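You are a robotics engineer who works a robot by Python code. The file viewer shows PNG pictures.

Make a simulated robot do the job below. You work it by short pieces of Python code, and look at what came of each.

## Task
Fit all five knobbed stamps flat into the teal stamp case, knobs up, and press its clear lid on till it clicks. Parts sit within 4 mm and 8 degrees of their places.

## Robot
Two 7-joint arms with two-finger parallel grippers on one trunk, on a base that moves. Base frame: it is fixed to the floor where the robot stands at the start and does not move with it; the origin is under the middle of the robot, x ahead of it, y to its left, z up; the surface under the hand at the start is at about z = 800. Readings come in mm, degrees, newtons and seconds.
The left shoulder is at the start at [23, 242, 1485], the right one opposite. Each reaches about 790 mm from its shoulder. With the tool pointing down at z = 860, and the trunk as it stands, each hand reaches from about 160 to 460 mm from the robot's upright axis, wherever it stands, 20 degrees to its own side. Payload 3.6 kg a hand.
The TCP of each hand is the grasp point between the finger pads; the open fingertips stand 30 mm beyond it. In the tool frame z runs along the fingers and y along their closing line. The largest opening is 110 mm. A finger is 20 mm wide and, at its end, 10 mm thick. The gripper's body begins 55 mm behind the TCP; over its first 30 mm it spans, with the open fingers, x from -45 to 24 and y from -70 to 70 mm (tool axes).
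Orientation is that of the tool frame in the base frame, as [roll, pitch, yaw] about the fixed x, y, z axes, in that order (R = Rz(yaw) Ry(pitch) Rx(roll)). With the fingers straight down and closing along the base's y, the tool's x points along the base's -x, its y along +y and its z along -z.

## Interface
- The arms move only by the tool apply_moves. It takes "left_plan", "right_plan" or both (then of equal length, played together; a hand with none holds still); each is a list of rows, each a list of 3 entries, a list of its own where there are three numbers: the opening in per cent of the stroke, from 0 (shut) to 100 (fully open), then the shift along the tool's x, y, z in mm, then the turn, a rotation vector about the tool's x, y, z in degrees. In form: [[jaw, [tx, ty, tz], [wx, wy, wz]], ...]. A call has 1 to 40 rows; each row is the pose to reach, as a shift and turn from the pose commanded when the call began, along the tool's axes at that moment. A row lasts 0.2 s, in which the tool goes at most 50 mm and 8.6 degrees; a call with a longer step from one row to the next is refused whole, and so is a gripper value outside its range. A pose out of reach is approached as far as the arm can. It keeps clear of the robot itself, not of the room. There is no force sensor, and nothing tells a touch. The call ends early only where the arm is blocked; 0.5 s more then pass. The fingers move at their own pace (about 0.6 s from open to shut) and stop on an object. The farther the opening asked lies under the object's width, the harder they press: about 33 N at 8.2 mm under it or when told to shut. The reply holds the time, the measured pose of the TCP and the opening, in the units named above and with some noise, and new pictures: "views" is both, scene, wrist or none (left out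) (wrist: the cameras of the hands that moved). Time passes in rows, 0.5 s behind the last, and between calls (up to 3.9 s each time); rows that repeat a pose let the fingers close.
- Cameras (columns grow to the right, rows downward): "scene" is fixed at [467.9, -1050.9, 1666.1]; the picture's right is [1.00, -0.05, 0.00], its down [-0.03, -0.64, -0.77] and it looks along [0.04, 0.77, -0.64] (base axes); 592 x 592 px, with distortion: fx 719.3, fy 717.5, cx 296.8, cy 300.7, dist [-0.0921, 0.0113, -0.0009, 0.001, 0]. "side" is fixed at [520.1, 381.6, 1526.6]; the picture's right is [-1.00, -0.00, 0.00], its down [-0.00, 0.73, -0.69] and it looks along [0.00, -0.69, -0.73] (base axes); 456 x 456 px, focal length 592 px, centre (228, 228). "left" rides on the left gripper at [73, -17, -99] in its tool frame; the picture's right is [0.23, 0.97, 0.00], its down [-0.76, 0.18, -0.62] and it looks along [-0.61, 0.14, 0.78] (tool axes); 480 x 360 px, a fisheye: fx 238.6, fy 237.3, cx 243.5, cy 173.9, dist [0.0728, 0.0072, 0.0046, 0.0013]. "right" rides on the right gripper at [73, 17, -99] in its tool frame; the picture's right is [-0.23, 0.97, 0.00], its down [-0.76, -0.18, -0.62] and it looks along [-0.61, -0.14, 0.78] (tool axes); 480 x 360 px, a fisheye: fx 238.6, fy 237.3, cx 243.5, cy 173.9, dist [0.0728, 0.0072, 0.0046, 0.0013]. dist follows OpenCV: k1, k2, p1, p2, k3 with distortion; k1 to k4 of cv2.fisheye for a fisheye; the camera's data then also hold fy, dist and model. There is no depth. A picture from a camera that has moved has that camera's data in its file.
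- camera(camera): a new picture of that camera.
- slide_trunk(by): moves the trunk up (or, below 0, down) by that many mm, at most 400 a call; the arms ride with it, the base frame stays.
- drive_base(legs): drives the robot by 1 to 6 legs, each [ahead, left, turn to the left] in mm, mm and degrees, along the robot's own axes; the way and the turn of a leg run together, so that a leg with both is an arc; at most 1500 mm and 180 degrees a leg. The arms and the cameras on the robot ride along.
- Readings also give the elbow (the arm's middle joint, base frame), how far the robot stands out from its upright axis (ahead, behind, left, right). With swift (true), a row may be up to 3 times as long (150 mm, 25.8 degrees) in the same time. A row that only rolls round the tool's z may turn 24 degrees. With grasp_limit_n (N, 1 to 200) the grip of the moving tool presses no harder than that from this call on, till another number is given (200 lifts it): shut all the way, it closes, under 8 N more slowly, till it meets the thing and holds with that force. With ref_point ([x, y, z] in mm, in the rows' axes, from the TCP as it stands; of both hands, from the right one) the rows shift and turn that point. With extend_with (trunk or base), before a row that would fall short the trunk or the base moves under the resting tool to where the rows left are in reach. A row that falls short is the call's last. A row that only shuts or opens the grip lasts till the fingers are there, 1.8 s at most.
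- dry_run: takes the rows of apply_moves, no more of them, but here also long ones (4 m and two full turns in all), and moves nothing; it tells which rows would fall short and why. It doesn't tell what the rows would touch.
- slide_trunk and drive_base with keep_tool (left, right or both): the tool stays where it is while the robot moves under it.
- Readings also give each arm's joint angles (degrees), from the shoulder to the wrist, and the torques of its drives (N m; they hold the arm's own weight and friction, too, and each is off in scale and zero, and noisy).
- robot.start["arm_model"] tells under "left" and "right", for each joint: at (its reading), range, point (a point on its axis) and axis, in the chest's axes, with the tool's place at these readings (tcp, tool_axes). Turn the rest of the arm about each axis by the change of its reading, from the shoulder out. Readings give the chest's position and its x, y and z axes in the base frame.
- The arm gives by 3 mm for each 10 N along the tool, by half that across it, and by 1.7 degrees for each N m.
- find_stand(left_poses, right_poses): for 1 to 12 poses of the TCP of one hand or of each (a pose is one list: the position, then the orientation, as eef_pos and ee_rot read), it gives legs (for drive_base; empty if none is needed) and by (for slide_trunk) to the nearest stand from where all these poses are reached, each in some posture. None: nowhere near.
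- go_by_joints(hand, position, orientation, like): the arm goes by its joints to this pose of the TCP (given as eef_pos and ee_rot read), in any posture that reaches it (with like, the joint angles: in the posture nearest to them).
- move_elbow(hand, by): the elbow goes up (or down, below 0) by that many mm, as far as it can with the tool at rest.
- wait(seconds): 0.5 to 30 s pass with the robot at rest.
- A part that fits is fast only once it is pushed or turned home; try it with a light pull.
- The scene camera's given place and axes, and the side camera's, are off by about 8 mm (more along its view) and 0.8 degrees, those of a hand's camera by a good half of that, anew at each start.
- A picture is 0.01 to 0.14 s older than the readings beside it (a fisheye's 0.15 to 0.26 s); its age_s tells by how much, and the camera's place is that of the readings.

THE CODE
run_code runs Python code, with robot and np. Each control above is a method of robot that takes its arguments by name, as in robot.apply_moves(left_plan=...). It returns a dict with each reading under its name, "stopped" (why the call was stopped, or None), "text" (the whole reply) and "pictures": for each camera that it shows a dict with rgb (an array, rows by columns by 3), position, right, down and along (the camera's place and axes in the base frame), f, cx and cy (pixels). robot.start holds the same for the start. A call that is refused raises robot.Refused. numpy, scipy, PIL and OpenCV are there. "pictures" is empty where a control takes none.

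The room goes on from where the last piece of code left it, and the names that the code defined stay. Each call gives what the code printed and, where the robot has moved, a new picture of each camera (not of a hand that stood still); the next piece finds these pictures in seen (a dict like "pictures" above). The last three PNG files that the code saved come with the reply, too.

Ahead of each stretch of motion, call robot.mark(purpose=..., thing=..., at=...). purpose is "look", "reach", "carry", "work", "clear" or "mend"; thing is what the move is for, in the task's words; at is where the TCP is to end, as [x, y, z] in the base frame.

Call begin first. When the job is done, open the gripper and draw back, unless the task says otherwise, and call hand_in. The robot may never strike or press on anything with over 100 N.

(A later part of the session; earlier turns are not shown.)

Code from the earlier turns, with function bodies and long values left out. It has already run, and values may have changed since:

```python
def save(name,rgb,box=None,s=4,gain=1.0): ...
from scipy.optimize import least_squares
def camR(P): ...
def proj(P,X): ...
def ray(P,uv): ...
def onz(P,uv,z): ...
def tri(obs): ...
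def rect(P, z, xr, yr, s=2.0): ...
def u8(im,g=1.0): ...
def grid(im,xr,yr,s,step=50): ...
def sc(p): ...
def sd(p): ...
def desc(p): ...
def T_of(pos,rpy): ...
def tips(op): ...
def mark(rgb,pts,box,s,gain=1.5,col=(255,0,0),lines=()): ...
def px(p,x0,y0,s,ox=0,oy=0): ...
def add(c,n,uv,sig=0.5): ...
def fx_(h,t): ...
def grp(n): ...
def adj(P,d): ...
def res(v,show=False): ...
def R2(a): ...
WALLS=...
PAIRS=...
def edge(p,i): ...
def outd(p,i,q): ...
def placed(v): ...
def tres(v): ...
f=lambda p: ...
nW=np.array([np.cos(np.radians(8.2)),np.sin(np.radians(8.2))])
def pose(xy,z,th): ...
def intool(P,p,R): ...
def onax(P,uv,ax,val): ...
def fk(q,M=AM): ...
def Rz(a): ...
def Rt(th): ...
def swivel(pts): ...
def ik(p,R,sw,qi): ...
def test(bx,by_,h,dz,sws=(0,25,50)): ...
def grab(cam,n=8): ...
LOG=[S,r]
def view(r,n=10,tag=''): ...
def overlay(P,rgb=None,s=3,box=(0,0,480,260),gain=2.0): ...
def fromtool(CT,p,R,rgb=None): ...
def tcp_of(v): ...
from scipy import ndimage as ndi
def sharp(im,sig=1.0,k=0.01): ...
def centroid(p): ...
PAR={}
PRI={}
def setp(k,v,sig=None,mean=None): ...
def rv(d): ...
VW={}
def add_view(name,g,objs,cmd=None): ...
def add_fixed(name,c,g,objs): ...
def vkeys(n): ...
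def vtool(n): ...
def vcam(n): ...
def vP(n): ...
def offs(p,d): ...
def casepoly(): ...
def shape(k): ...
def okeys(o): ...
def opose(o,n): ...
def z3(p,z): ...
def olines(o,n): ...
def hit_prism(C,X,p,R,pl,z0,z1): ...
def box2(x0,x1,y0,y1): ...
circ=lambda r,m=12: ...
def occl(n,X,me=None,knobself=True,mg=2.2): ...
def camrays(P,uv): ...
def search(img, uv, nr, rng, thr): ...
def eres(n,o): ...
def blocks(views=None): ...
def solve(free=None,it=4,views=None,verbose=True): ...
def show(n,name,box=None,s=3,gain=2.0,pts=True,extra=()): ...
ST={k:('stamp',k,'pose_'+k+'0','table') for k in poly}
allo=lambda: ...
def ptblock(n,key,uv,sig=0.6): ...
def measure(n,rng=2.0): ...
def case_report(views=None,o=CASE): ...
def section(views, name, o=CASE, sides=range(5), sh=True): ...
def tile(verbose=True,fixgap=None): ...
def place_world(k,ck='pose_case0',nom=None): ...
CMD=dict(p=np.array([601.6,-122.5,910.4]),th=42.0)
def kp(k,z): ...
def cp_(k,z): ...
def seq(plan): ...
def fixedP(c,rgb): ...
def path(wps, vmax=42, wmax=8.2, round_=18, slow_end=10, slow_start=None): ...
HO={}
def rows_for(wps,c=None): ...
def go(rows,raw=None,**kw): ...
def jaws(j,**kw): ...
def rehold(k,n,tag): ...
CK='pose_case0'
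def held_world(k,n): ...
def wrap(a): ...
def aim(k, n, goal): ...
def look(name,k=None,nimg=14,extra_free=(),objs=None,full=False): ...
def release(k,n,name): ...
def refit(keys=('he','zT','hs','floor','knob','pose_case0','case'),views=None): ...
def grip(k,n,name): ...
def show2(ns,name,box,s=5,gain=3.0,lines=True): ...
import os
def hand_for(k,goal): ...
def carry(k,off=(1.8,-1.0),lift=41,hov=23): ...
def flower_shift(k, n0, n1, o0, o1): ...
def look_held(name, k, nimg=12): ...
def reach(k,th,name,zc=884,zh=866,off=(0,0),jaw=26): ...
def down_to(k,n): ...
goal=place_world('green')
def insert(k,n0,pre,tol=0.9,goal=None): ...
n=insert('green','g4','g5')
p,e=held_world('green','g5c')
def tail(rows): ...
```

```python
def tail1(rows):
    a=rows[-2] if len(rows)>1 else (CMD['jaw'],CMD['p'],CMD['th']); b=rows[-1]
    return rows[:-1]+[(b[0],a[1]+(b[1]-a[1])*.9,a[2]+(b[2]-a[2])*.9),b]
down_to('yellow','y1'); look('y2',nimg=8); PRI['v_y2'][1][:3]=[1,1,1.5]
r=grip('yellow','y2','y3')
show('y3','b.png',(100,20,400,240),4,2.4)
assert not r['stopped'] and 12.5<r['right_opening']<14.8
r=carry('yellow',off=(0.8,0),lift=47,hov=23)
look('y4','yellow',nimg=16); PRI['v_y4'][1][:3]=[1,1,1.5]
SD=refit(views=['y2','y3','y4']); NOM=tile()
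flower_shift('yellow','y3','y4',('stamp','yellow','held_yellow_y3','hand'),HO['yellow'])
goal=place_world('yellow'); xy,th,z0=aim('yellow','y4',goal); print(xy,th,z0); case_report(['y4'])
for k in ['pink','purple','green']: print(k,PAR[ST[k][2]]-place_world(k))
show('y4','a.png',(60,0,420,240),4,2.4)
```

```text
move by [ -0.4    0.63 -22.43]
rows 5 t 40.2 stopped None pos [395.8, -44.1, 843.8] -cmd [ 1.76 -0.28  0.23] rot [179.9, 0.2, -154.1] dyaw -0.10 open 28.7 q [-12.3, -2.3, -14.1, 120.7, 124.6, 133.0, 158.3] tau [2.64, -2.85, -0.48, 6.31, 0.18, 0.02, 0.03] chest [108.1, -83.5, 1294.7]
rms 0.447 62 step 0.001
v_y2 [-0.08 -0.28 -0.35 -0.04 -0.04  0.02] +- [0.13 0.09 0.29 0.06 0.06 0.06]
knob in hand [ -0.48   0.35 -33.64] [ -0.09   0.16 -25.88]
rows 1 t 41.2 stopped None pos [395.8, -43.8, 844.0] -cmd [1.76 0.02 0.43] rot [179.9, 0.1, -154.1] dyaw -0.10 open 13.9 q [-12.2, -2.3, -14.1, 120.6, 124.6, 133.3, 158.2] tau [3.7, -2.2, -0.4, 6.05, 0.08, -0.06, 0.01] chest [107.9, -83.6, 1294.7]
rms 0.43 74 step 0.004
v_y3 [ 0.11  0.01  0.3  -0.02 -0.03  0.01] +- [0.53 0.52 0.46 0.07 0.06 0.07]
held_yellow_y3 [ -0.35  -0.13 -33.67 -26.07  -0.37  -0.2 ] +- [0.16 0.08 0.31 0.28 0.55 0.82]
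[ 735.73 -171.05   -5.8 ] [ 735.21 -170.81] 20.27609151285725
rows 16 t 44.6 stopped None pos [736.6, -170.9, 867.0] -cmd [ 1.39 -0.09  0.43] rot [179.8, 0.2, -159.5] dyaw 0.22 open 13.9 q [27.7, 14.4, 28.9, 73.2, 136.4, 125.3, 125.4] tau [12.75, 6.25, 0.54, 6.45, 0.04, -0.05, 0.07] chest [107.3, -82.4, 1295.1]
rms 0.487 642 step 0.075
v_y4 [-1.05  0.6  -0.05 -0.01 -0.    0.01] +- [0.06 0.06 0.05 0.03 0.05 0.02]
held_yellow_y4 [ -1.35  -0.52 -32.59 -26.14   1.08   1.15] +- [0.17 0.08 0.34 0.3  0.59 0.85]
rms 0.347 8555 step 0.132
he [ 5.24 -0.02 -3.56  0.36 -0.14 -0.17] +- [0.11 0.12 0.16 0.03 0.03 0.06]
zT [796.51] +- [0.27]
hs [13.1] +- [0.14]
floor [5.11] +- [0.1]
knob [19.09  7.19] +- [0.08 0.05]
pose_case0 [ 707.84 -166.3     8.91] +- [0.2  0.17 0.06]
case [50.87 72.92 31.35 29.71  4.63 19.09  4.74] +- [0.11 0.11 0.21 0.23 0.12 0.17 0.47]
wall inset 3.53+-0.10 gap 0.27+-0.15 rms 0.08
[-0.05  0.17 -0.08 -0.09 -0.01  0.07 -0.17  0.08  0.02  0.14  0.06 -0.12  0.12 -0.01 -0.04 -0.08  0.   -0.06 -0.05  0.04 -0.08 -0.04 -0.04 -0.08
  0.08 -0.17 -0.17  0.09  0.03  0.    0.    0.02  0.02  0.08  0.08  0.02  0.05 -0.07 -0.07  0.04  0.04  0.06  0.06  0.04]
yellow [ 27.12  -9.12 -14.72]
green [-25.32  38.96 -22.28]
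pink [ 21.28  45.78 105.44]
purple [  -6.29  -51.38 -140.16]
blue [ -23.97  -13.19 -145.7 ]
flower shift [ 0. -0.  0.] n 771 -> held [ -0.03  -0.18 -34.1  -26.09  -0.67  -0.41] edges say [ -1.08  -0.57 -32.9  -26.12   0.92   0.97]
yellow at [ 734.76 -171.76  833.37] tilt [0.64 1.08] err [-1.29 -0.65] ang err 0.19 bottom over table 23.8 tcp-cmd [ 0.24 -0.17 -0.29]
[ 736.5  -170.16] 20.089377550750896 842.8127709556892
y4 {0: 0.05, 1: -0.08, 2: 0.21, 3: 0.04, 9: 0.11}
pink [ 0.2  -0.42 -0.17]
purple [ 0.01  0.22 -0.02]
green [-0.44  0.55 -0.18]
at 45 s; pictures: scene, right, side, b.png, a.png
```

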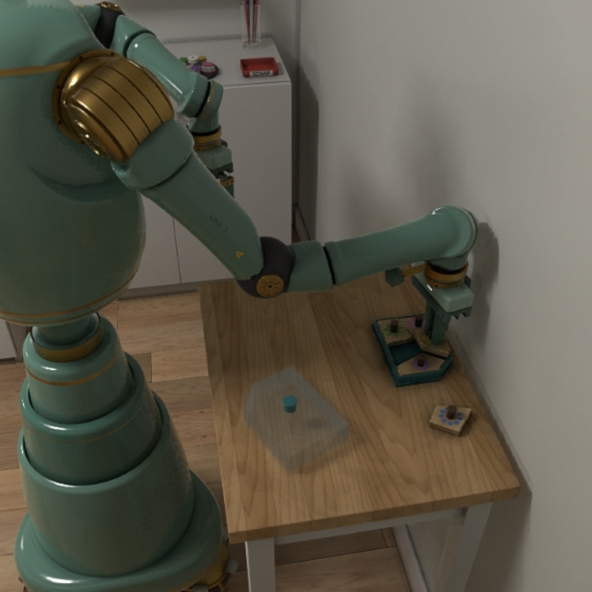

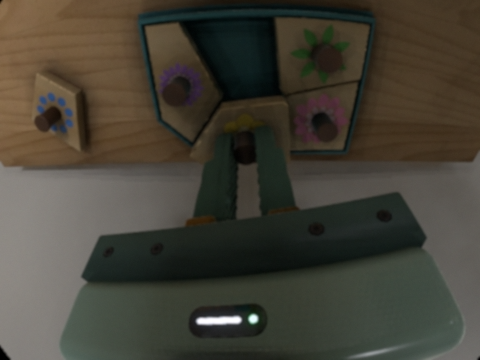

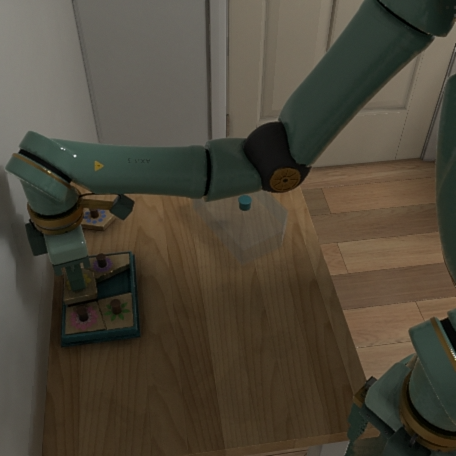

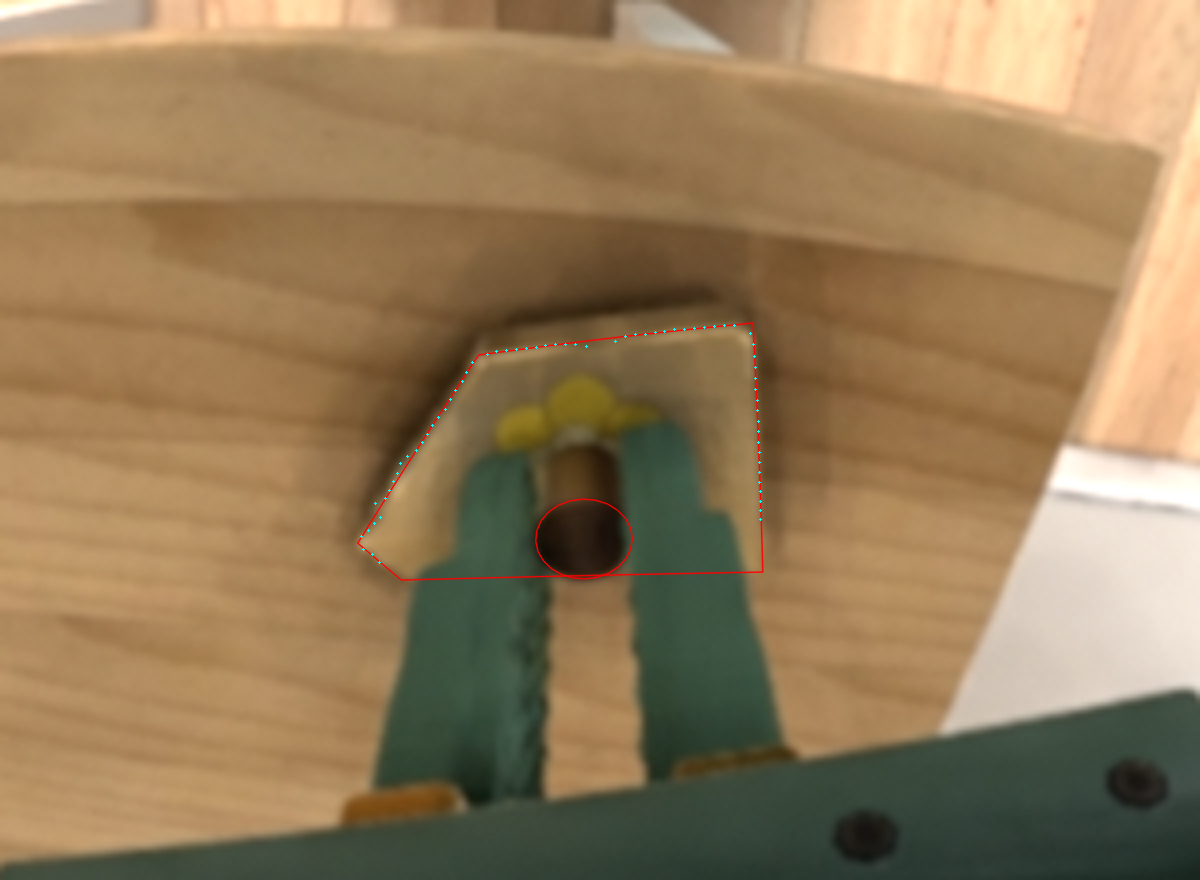

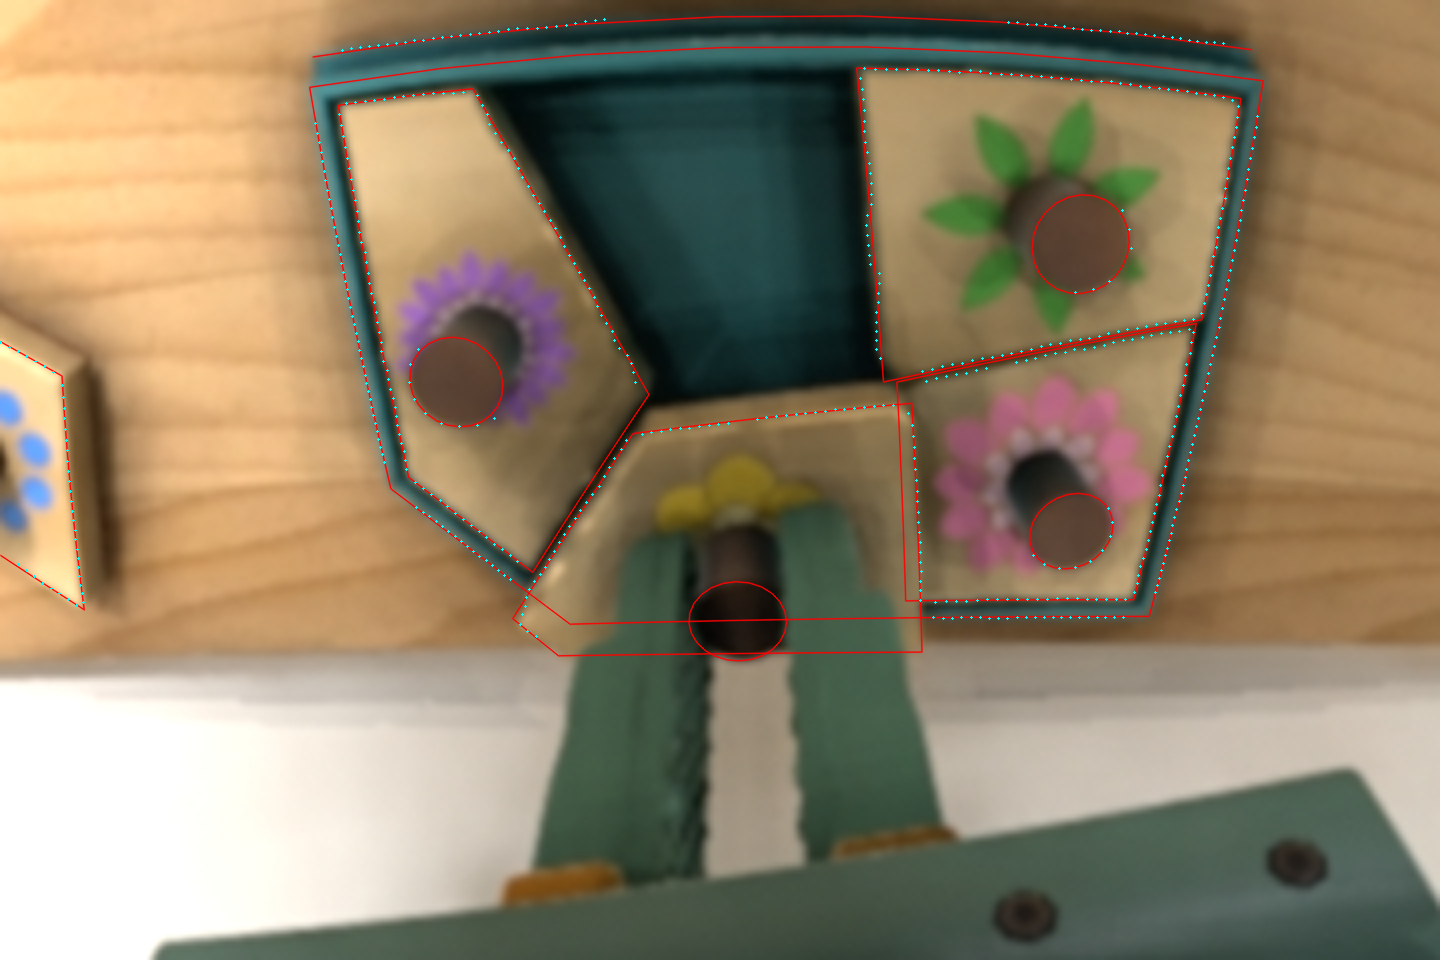

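```python
def flower_shift(k,n0,n1,o0,o1):
    def feat(n):
        a=ndi.gaussian_filter(VW[n]['rgb'].astype(float),(.6,.6,0)); s=a.sum(2,keepdims=True)+6; return a/s
    f0,f1=feat(n0),feat(n1); X,Y=np.meshgrid(np.arange(-21,21.1,.6),np.arange(-21,21.1,.6)); m=(np.hypot(X,Y)<21)&(np.hypot(X,Y)>8); Xo=np.c_[X[m],Y[m],np.zeros(m.sum())]
    Xo=Xo[np.all([outd(shape(k),i,Xo[:,:2])<-2.0 for i in range(len(shape(k)))],0)]
    p,R=opose(o0,n0); Xw=Xo@R.T+p; ok=~occl(n0,Xw,o0,True,1.5); Xo=Xo[ok]; u0=proj(vP(n0),Xw[ok])
    sm=lambda f,u:np.stack([ndi.map_coordinates(f[...,c],[u[:,1],u[:,0]],order=1) for c in range(3)],1)
    a=sm(f0,u0); a-=a.mean(0); P1=vP(n1); x0=PAR[o0[2]].copy(); keep=PAR[o1[2]].copy()
    def f(d):
        PAR[o1[2]][:]=x0+[d[0],d[1],0,d[2],0,0]; p,R=opose(o1,n1); b=sm(f1,proj(P1,Xo@R.T+p)); b-=b.mean(0); b*=np.linalg.norm(a)/np.linalg.norm(b)
        return np.r_[(a-b).ravel()/0.02,d[1]/.03]
    jac=lambda d:np.array([(f(d+e)-f(d-e))/(2*e.sum()) for e in np.diag([.1,.1,.3])]).T
    s=min([least_squares(f,np.array([0,0,t],float),jac=jac) for t in (-4,0,4)],key=lambda s:s.cost); PAR[o1[2]][:]=keep
    h=x0+[s.x[0],s.x[1],0,s.x[2],0,0]; print('flower shift',s.x,'n',len(Xo),'-> held',h,'edges say',keep); return h
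for k,a,b,ka,kb in [('pink','pk1c','pk2','held_pink_a','held_pink'),('purple','pu3','pu4','held_purple_pu3','held_purple_pu4'),('green','g3','g4','held_green_g3','held_green_g4')]:
    flower_shift(k,a,b,('stamp',k,ka,'hand'),('stamp',k,kb,'hand'))
# the grip holds the knob upright: tighten the tilt and side priors
setp('held_yellow_y3',PAR['held_yellow_y3'],[1.5,.2,.3,4,.5,.2],[-.4,-.15,-33.8,-26,0,0])
VW['y4']['skip']=[HO['yellow']]; measure('y4',1.5); SD=refit(views=['y3'])
h=flower_shift('yellow','y3','y4',('stamp','yellow','held_yellow_y3','hand'),HO['yellow']); setp(HO['yellow'][2],h,.05)
NOM=tile(False); goal=place_world('yellow'); xy,th,z0=aim('yellow','y4',goal)
def gaps(k,pose):
    Q={j:shape(j)@R2(PAR[ST[j][2]][2]).T+PAR[ST[j][2]][:2] for j in ST if ST[j][3]=='case'}; Q[k]=shape(k)@R2(pose[2]).T+pose[:2]
    c=PAR[CK]; cp=casepoly()@R2(c[2]).T+c[:2]
    for j,i,w in WALLS:
        if j==k: print(' wall',w,-outd(cp,w,np.array(edge(Q[k],i))))
    for a,i,b,j in PAIRS:
        if k in(a,b) and a in Q and b in Q: print(' ',a,b,outd(Q[a],i,np.array(edge(Q[b],j))))
gaps('yellow',goal)
for k in ['pink','purple','green']: print(k); gaps(k,PAR[ST[k][2]])
show2(['y3','y4'],'a.png',(180,70,310,190),6,2.8); os.remove('_t.png')
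```

```text
flower shift [-0.05  0.02 -2.74] n 887 -> held [  0.11   0.17 -33.79   8.32  -0.25   0.33] edges say [  0.16  -0.07 -34.06   7.62  -0.16   0.09]
flower shift [-0.03  0.01  0.11] n 806 -> held [   0.22    0.02  -34.01 -137.75   -0.27    0.1 ] edges say [   0.37   -0.05  -33.97 -138.17   -0.16    0.12]
flower shift [ 0.01 -0.01  0.16] n 965 -> held [ -0.86  -0.19 -34.37 -22.14  -0.41  -0.05] edges say [ -1.28  -0.23 -33.89 -22.3   -0.34  -0.08]
rms 0.346 8489 step 0.056
he [ 5.25 -0.01 -3.57  0.36 -0.14 -0.17] +- [0.11 0.12 0.16 0.03 0.03 0.06]
zT [796.55] +- [0.27]
hs [13.11] +- [0.14]
floor [5.08] +- [0.1]
knob [19.08  7.19] +- [0.08 0.05]
pose_case0 [ 707.84 -166.3     8.92] +- [0.2  0.17 0.06]
case [50.88 72.93 31.36 29.72  4.63 19.06  4.7 ] +- [0.11 0.11 0.21 0.23 0.12 0.17 0.47]
flower shift [-0.01  0.01  0.21] n 919 -> held [ -0.26  -0.15 -33.83 -25.59  -0.12  -0.01] edges say [ -0.35  -0.13 -33.67 -26.07  -0.37  -0.2 ]
yellow at [ 735.38 -171.08  832.47] tilt [ 0.15 -0.26] err [-0.6 -0. ] ang err 0.60 bottom over table 22.8 tcp-cmd [ 0.23 -0.18 -0.27]
 wall 1 [3.94 3.23]
 wall 2 [3.47 3.48]
  purple yellow [0.11 0.1 ]
  yellow pink [-0.03 -0.32]
pink
 wall 2 [3.41 3.46]
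 wall 3 [3.94 3.89]
  pink green [0.69 0.65]
purple
 wall 0 [3.82 3.58]
 wall 1 [3.75 3.74]
 wall 4 [3.61 3.47]
green
 wall 3 [3.04 2.92]
 wall 4 [3.28 3.09]
  pink green [0.69 0.65]
at 45 s; pictures: a.png
```

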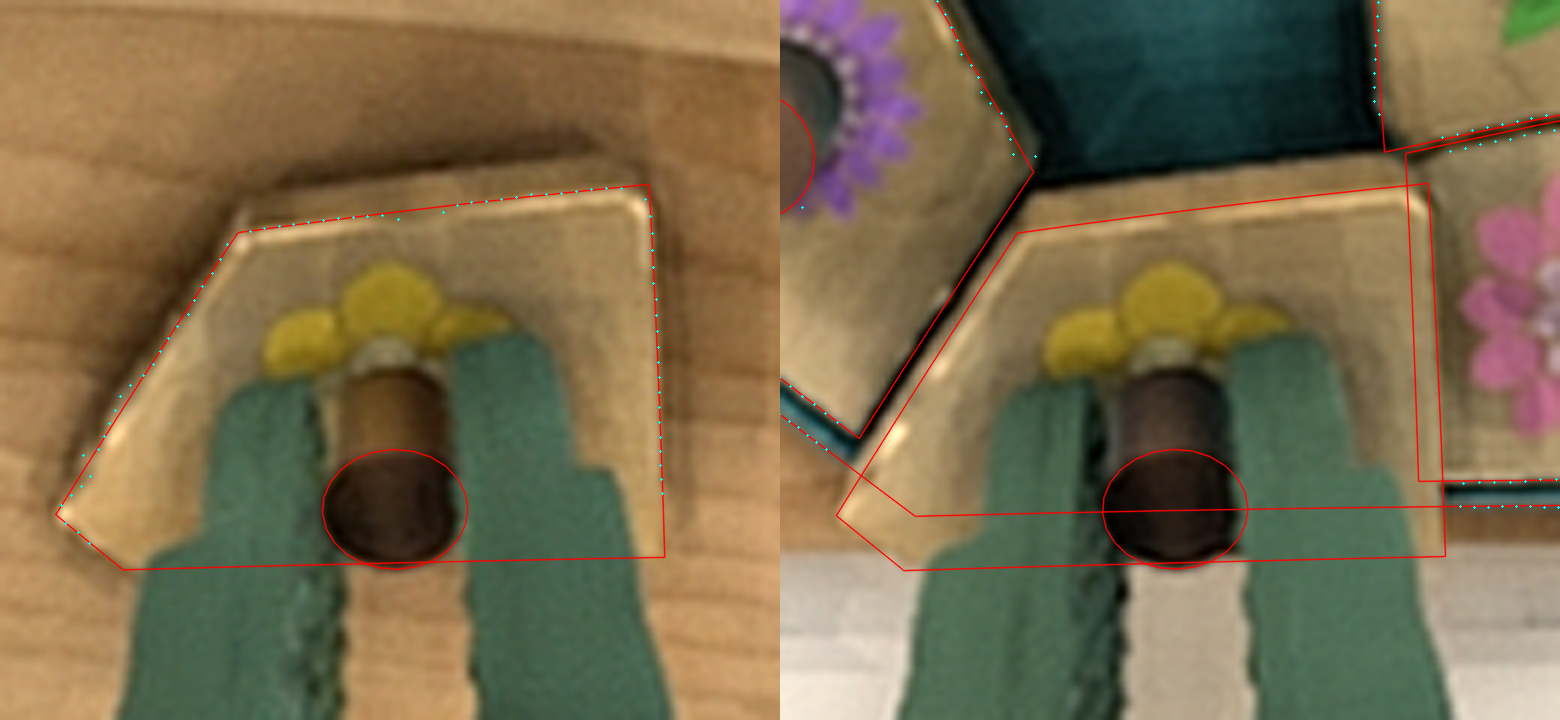

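```python
REF={'yellow':('y3',('stamp','yellow','held_yellow_y3','hand'))}
def look_held(name,k,nimg=12):
    g=view(LOG[-1],nimg,name); key='held_'+k+'_'+name; setp(key,PAR[HO[k][2]],.05); HO[k]=('stamp',k,key,'hand')
    add_view(name,g,allo()+[HO[k]]); PRI['v_'+name][1][:3]=[1,1,1.5]; VW[name]['skip']=[HO[k]]
    for rng in (3,1.5):
        measure(name,rng); SD=solve(free=['v_'+name],views=[name],it=3,verbose=rng<2)
    print(PAR['v_'+name],SD['v_'+name]); setp(key,flower_shift(k,REF[k][0],name,REF[k][1],HO[k]),.05)
def insert(k,n0,pre,tol=0.8,goal=None):
    goal=place_world(k,CK) if goal is None else goal
    xy,th,z0=aim(k,n0,goal)
    r=go(tail(path([(np.r_[xy,z0+16.5],th,0)],vmax=10))); look_held(pre+'a',k)
    p,e=held_world(k,pre+'a'); xy,th,z1=aim(k,pre+'a',goal)
    if r['stopped'] or np.linalg.norm(p[:2]-goal[:2])>tol or abs(wrap(e[2]-goal[2]))>1.0: print('not true; holding here'); return pre+'a'
    xy=CMD['p'][:2]+.7*(xy-CMD['p'][:2])
    r=go(tail(path([(np.r_[xy,(z0+z1)/2+5.4],th,0)],vmax=6,slow_start=5,slow_end=5))); look_held(pre+'b',k)
    aim(k,pre+'b',goal); return pre+'b'
goal=place_world('yellow')+[.2,-.1,0]
n=insert('yellow','y4','y5',goal=goal); case_report([n])
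show(n,'a.png',(60,0,420,240),4,2.4)
```

```text
yellow at [ 735.38 -171.08  832.47] tilt [ 0.15 -0.26] err [-0.8  0.1] ang err 0.60 bottom over table 22.8 tcp-cmd [ 0.23 -0.18 -0.27]
rows 3 t 45.2 stopped None pos [736.9, -171.3, 860.0] -cmd [ 0.89 -0.39 -0.25] rot [179.8, 0.2, -160.0] dyaw 0.33 open 13.9 q [28.0, 13.8, 29.9, 71.9, 136.6, 123.4, 126.3] tau [11.87, 6.59, 0.28, 6.89, 0.03, -0.02, 0.01] chest [107.4, -82.5, 1295.1]
rms 0.442 585 step 0.001
[-0.19  0.49  0.48  0.04 -0.09  0.01] [0.05 0.05 0.05 0.03 0.05 0.02]
flower shift [-0.02  0.01  0.28] n 919 -> held [ -0.27  -0.15 -33.83 -25.52  -0.12  -0.01] edges say [ -0.26  -0.15 -33.83 -25.59  -0.12  -0.01]
yellow at [ 736.12 -170.87  826.42] tilt [ 0.16 -0.23] err [-0.06  0.3 ] ang err 0.18 bottom over table 16.8 tcp-cmd [ 0.2   0.12 -0.01]
rows 5 t 46.3 stopped None pos [737.9, -172.6, 849.4] -cmd [ 1.84 -1.48  0.38] rot [179.9, 0.2, -160.6] dyaw -0.09 open 13.9 q [28.5, 13.0, 31.2, 69.9, 136.8, 120.2, 127.7] tau [12.11, 5.88, -0.03, 6.48, 0.08, -0.04, 0.07] chest [107.2, -82.5, 1295.1]
rms 0.466 658 step 0.001
[-0.77  0.27 -0.02  0.04 -0.05  0.1 ] [0.04 0.04 0.04 0.03 0.05 0.02]
flower shift [-0.04  0.01  0.4 ] n 919 -> held [ -0.29  -0.14 -33.83 -25.4   -0.12  -0.01] edges say [ -0.27  -0.15 -33.83 -25.52  -0.12  -0.01]
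yellow at [ 736.08 -171.54  815.19] tilt [ 0.13 -0.22] err [-0.1  -0.36] ang err -0.14 bottom over table 5.5 tcp-cmd [ 0.14 -0.31 -0.  ]
y5b {0: -0.07, 1: -0.07, 2: 0.13, 3: -0.01, 9: 0.13}
at 46 s; pictures: scene, right, side, a.png
```

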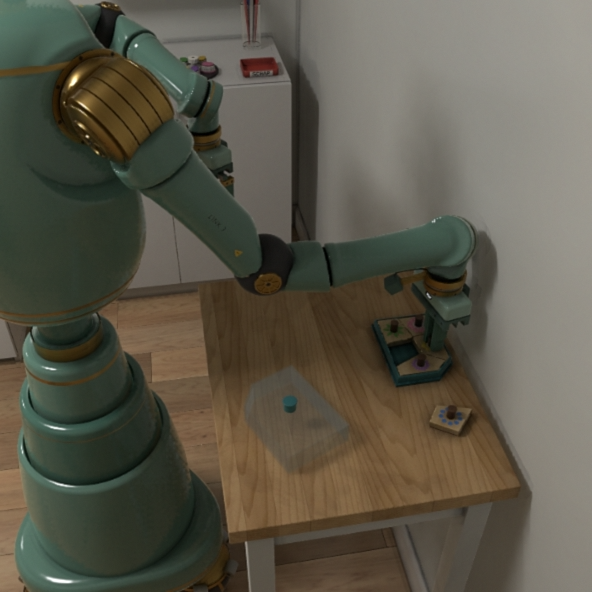

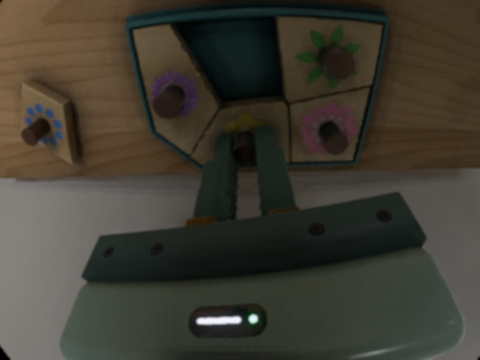

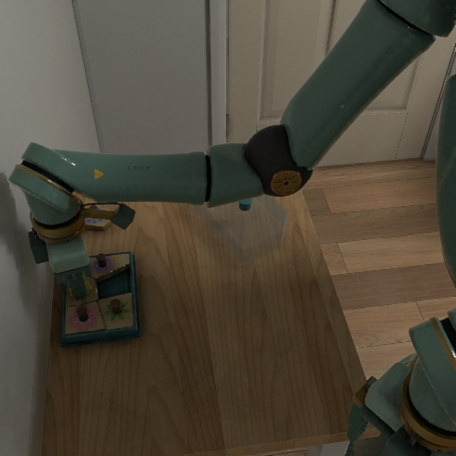

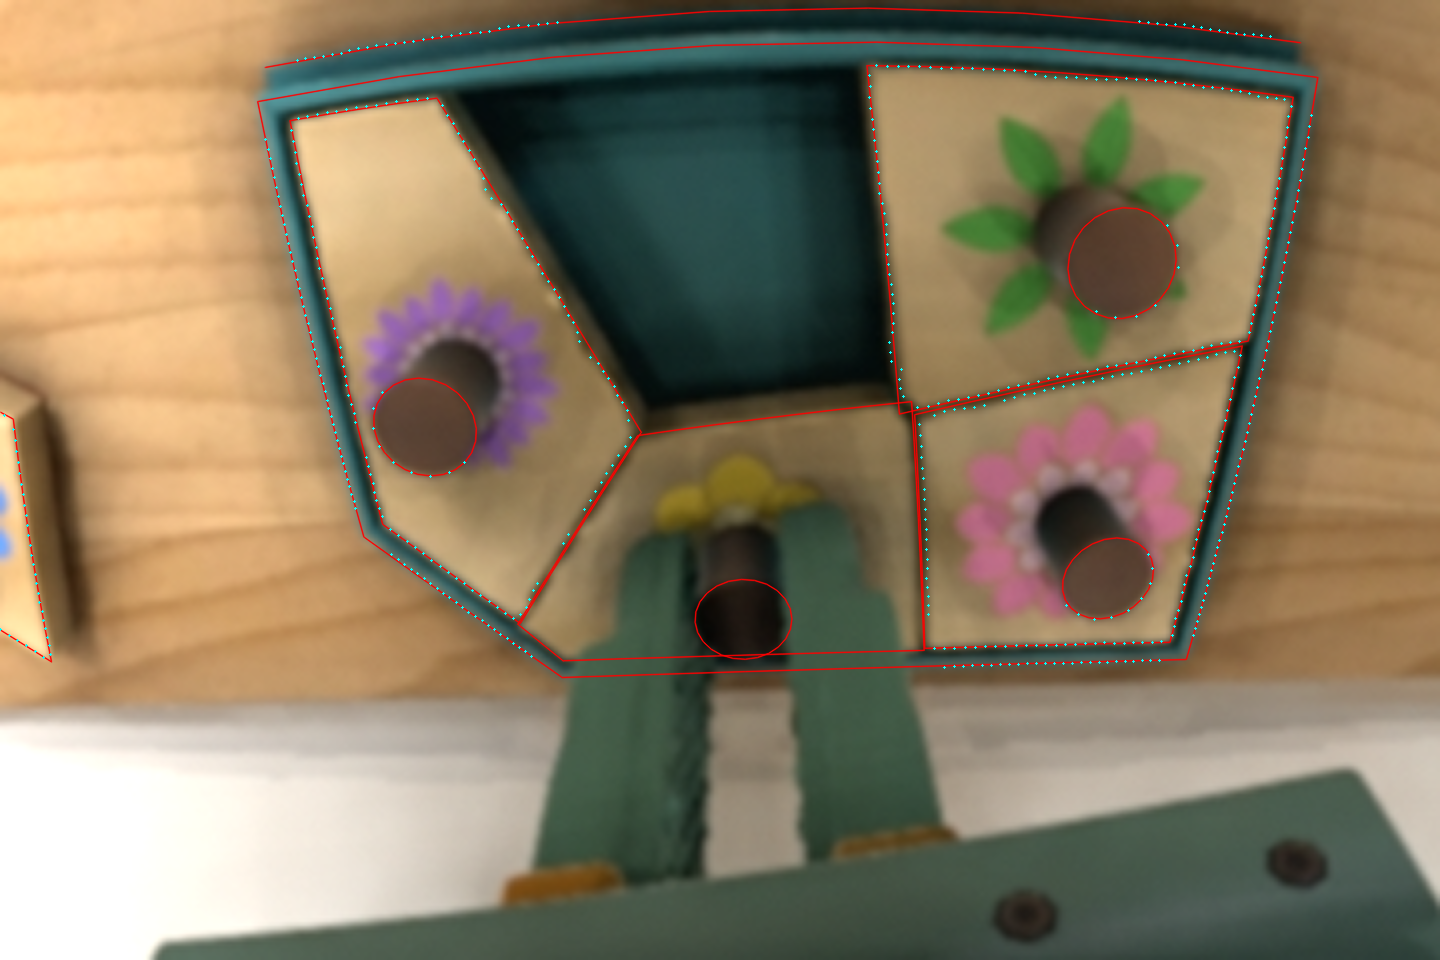

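```python
release('yellow','y5b','y6')
show('y6','b.png',(60,0,420,240),4,2.4)
assert np.linalg.norm(PAR['pose_yellow1'][:2]-goal[:2])<1.5
p0=CMD['p'].copy(); xy=PAR['pose_blue0'][:2]-[1,0]
rows=tail(path([(np.r_[p0[:2],885],CMD['th'],26),(np.array([715,-235,885.]),62,26),(np.r_[xy,884],132,26),(np.r_[xy,866],132,26)],round_=14))
def wallgap(rows):
    pts=np.vstack([box2(-24,24,-57,57),box2(-46,-20,-22,22),box2(65,102,-2,38),circ(50,24)]); 
    return min(767-np.max(((z3(pts,0)@Rt(th).T)[:,:2]+p[:2])@nW) for _,p,th in rows)
print('wall gap',wallgap(rows),wallgap(rows[4:]))
d=robot.dry_run(right_plan=rows_for(rows))['text']; assert 'every row' in d,d
robot.mark(purpose='reach',thing='blue stamp',at=[*xy,844])
go(rows); look('b1'); PRI['v_b1'][1][:3]=[1,1,1.5]
SD=refit(views=['b1','y6']); NOM=tile(False)
print(vtool('b1')[0]-CMD['p'],PAR['pose_blue0'],desc(shape('blue')))
show('b1','a.png',gain=2.0)
```

```text
rows 1 t 46.9 stopped None pos [738.2, -172.3, 849.1] -cmd [ 2.14 -1.18  0.08] rot [179.9, 0.1, -160.6] dyaw -0.09 open 28.9 q [28.6, 13.0, 31.2, 69.8, 136.8, 120.1, 127.7] tau [12.36, 6.22, 0.07, 6.15, 0.01, -0.14, 0.04] chest [107.3, -82.4, 1295.1]
rms 0.46 673 step 0.051
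v_y6 [-0.85  0.33 -0.04  0.02 -0.08  0.13] +- [0.04 0.04 0.04 0.03 0.05 0.02]
pose_yellow1 [ 736.48 -171.44   -4.67] +- [0.09 0.11 0.29]
yellow released: before [ 736.08 -171.54  815.19] [ 0.13 -0.22 -5.85] goal [ 735.98 -171.08   -5.7 ]
wall gap 12.980093333732043 22.654981017490627
rows 20 t 51.0 stopped None pos [739.2, -331.4, 866.5] -cmd [ 1.08 -1.46  0.5 ] rot [-179.8, 0.2, -47.7] dyaw 0.30 open 28.9 q [20.1, 24.0, 45.3, 72.0, 140.8, 125.1, -3.3] tau [8.47, 9.84, 0.81, 6.77, -0.06, -0.07, 0.06] chest [109.1, -84.3, 1292.9]
rms 0.542 98 step 0.056
v_b1 [ 2.12 -0.47  0.48  0.05  0.02  0.  ] +- [0.11 0.16 0.28 0.07 0.07 0.06]
rms 0.365 10504 step 0.158
he [ 5.28 -0.06 -3.5   0.35 -0.15 -0.17] +- [0.1  0.12 0.16 0.03 0.03 0.05]
zT [796.61] +- [0.25]
hs [13.01] +- [0.12]
floor [4.86] +- [0.09]
knob [19.09  7.22] +- [0.07 0.04]
pose_case0 [ 707.92 -166.34    8.91] +- [0.18 0.16 0.06]
case [50.89 72.94 31.65 29.68  4.76 18.9   4.17] +- [0.09 0.09 0.16 0.17 0.1  0.15 0.43]
[ 3.64 -1.76  0.03] [ 739.   -329.89   -0.  ] ('L', [38.3, 48.2, 55.6, 56.9], 'ang', [108.1, 89.2, 97.0, 65.8], 'dir', [-118.1, -27.3, 55.7, 170.0], 'A', 2365)
at 51 s; pictures: scene, right, side, b.png, a.png
```

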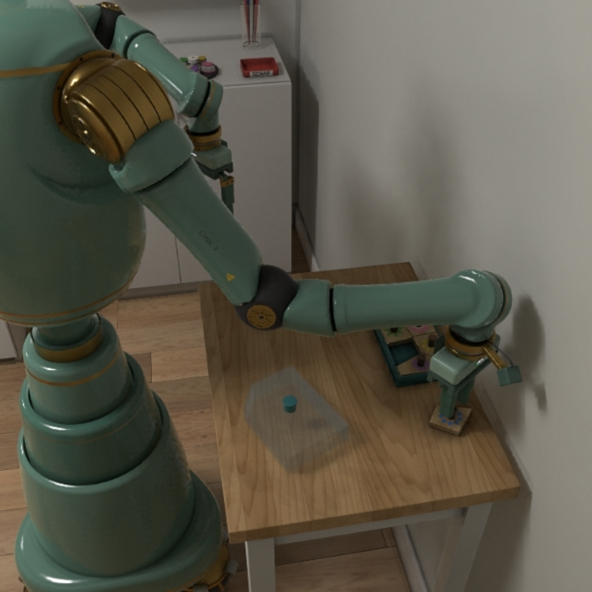

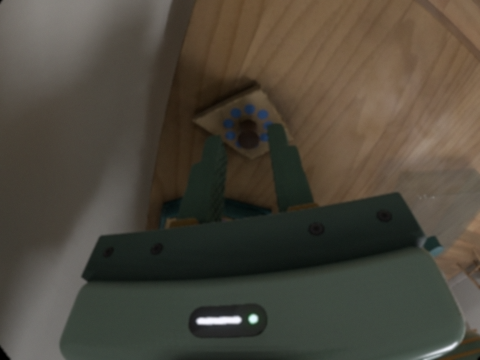

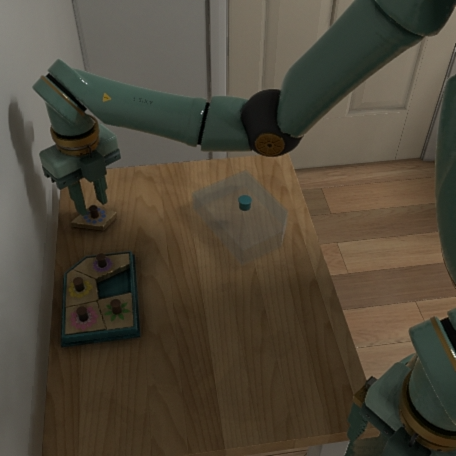

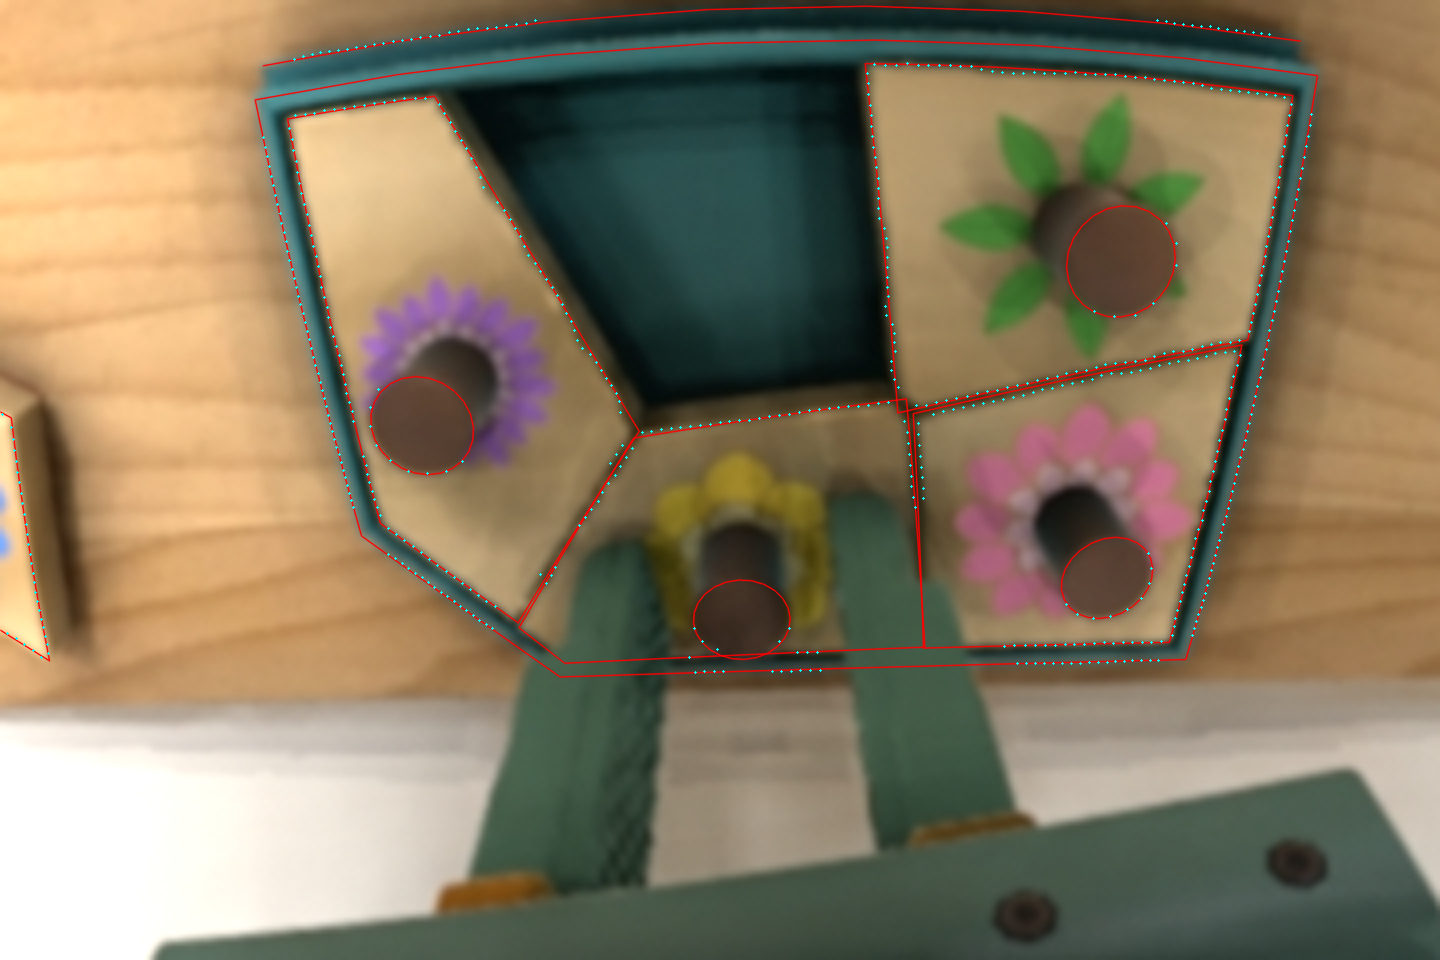

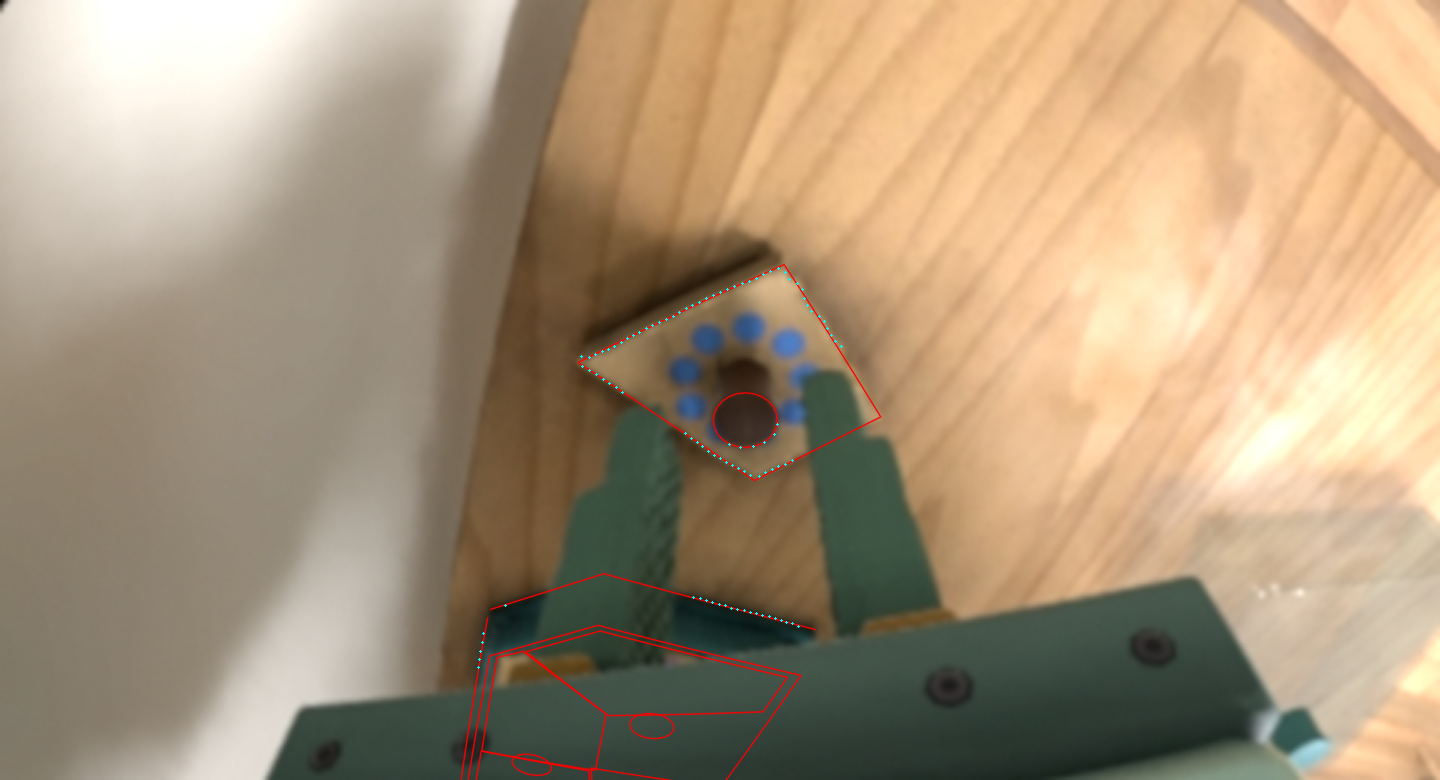

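```python
down_to('blue','b1'); look('b2',nimg=10); PRI['v_b2'][1][:3]=[1,1,1.5]
r=grip('blue','b2','b3')
assert not r['stopped'] and 12.5<r['right_opening']<14.8
m=PRI['held_blue_b3'][0].copy(); m[1]=-.12; setp('held_blue_b3',PAR['held_blue_b3'],[1.5,.2,.3,4,.5,.2],m)
SD=refit(keys=['held_blue_b3'],views=['b2','b3']); REF['blue']=('b3',HO['blue']); NOM=tile(False)
show2(['b2','b3'],'b.png',(180,70,310,190),6,2.4); os.remove('_t.png')
goal=place_world('blue'); xy,th=hand_for('blue',goal); xy=xy-[.4,0]; p0=CMD['p'].copy()
rows=tail(path([(p0+[0,0,47],CMD['th'],0),(np.r_[xy,p0[2]+47],th,0),(np.r_[xy,p0[2]+23],th,0)],round_=12))
print(goal,xy,th,'wall gap',wallgap(rows)); assert wallgap(rows)>12
d=robot.dry_run(right_plan=rows_for(rows))['text']; assert 'every row' in d,d
robot.mark(purpose='carry',thing='blue stamp',at=[*xy,p0[2]+5])
r=go(rows); look_held('b4','blue',16)
SD=refit(views=['b4']); NOM=tile()
goal=place_world('blue'); _=aim('blue','b4',goal); gaps('blue',goal)
for k in ['pink','purple','green','yellow']: print(k,PAR[ST[k][2]]-place_world(k))
show('b4','a.png',(60,0,420,240),4,2.4)
```

```text
move by [ -2.76   1.81 -22.41]
rows 5 t 52.1 stopped None pos [737.1, -329.4, 843.0] -cmd [ 1.74 -1.27 -0.59] rot [-179.9, 0.1, -47.7] dyaw 0.30 open 28.6 q [21.1, 22.0, 47.3, 69.1, 141.2, 119.3, -1.6] tau [7.43, 7.64, 0.69, 5.36, 0.1, 0.18, 0.09] chest [109.0, -84.2, 1292.9]
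rms 0.476 78 step 0.01
v_b2 [ 1.8  -0.91 -0.2  -0.    0.01 -0.04] +- [0.1  0.14 0.27 0.07 0.07 0.06]
knob in hand [ -0.38   0.17 -33.82] [  -0.17    0.03 -132.19]
rows 1 t 53.2 stopped None pos [736.7, -329.1, 843.1] -cmd [ 1.34 -0.97 -0.49] rot [-180.0, -0.2, -47.8] dyaw 0.20 open 14.0 q [20.9, 21.8, 47.2, 69.4, 141.1, 119.1, -1.4] tau [8.59, 8.86, 0.23, 5.21, 0.04, -0.16, 0.08] chest [108.7, -84.0, 1292.9]
rms 0.429 85 step 0.019
v_b3 [ 0.57 -0.44 -0.61 -0.02 -0.   -0.02] +- [0.46 0.5  0.44 0.07 0.07 0.07]
held_blue_b3 [  -0.89   -0.14  -34.05 -133.85    0.05    0.37] +- [0.18 0.08 0.36 0.24 0.54 0.6 ]
rms 0.367 10666 step 0.07
held_blue_b3 [  -0.96   -0.12  -33.94 -133.85    0.04    0.03] +- [0.18 0.1  0.26 0.23 0.41 0.19]
[ 686.06 -183.08 -136.97] [ 686.62 -183.01] -3.125612677859749 wall gap 25.241779384489064
rows 23 t 57.9 stopped None pos [688.1, -184.7, 867.6] -cmd [ 1.48 -1.69  1.01] rot [179.9, 0.0, 177.2] dyaw 0.33 open 14.0 q [34.6, -6.7, 56.4, 88.1, 107.7, 124.0, 124.9] tau [11.7, 2.74, -3.32, 5.92, -0.06, 0.13, 0.01] chest [107.5, -83.0, 1295.0]
rms 0.516 422 step 0.012
[-0.3   0.85 -1.33  0.01 -0.08 -0.02] [0.07 0.09 0.08 0.06 0.06 0.04]
flower shift [-0.06  0.    0.01] n 977 -> held [  -1.01   -0.12  -33.94 -133.84    0.04    0.03] edges say [  -0.96   -0.12  -33.94 -133.85    0.04    0.03]
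rms 0.374 11088 step 0.122
he [ 5.3  -0.09 -3.45  0.33 -0.16 -0.16] +- [0.1  0.11 0.15 0.03 0.03 0.05]
zT [796.72] +- [0.24]
hs [12.99] +- [0.12]
floor [4.8] +- [0.09]
knob [19.08  7.23] +- [0.07 0.04]
pose_case0 [ 707.79 -166.3     8.9 ] +- [0.16 0.15 0.05]
case [50.97 72.99 31.71 29.73  4.66 18.78  4.18] +- [0.09 0.08 0.16 0.17 0.1  0.15 0.43]
wall inset 3.66+-0.13 gap 0.43+-0.20 rms 0.11
[-0.01  0.05  0.07  0.03  0.04  0.15 -0.1  -0.04  0.08  0.17  0.01 -0.36  0.12 -0.12  0.05  0.03 -0.19 -0.14 -0.01  0.14  0.   -0.09 -0.09  0.
  0.09 -0.15 -0.16  0.11  0.03  0.21  0.21  0.04 -0.06  0.07  0.07 -0.07 -0.02 -0.07 -0.07 -0.02 -0.01 -0.   -0.   -0.01]
yellow [ 26.87  -9.08 -14.46]
green [-25.24  39.07 -22.41]
pink [ 21.11  45.64 105.44]
purple [  -6.3   -51.34 -140.12]
blue [ -24.02  -13.21 -145.83]
blue at [ 686.15 -183.25  832.39] tilt [-0.04  0.13] err [ 0.05 -0.18] ang err 0.26 bottom over table 22.7 tcp-cmd [ 0.49 -0.22 -0.25]
 wall 4 [3.67 3.52]
  green blue [0.91 1.25]
  blue yellow [0.46 0.94]
  blue purple [0.45 0.41]
pink [ 0.46 -0.23 -0.3 ]
purple [ 0.03  0.01 -0.05]
green [-0.55  0.51 -0.19]
yellow [ 0.59 -0.51  0.77]
at 58 s; pictures: scene, right, side, b.png, a.png
```

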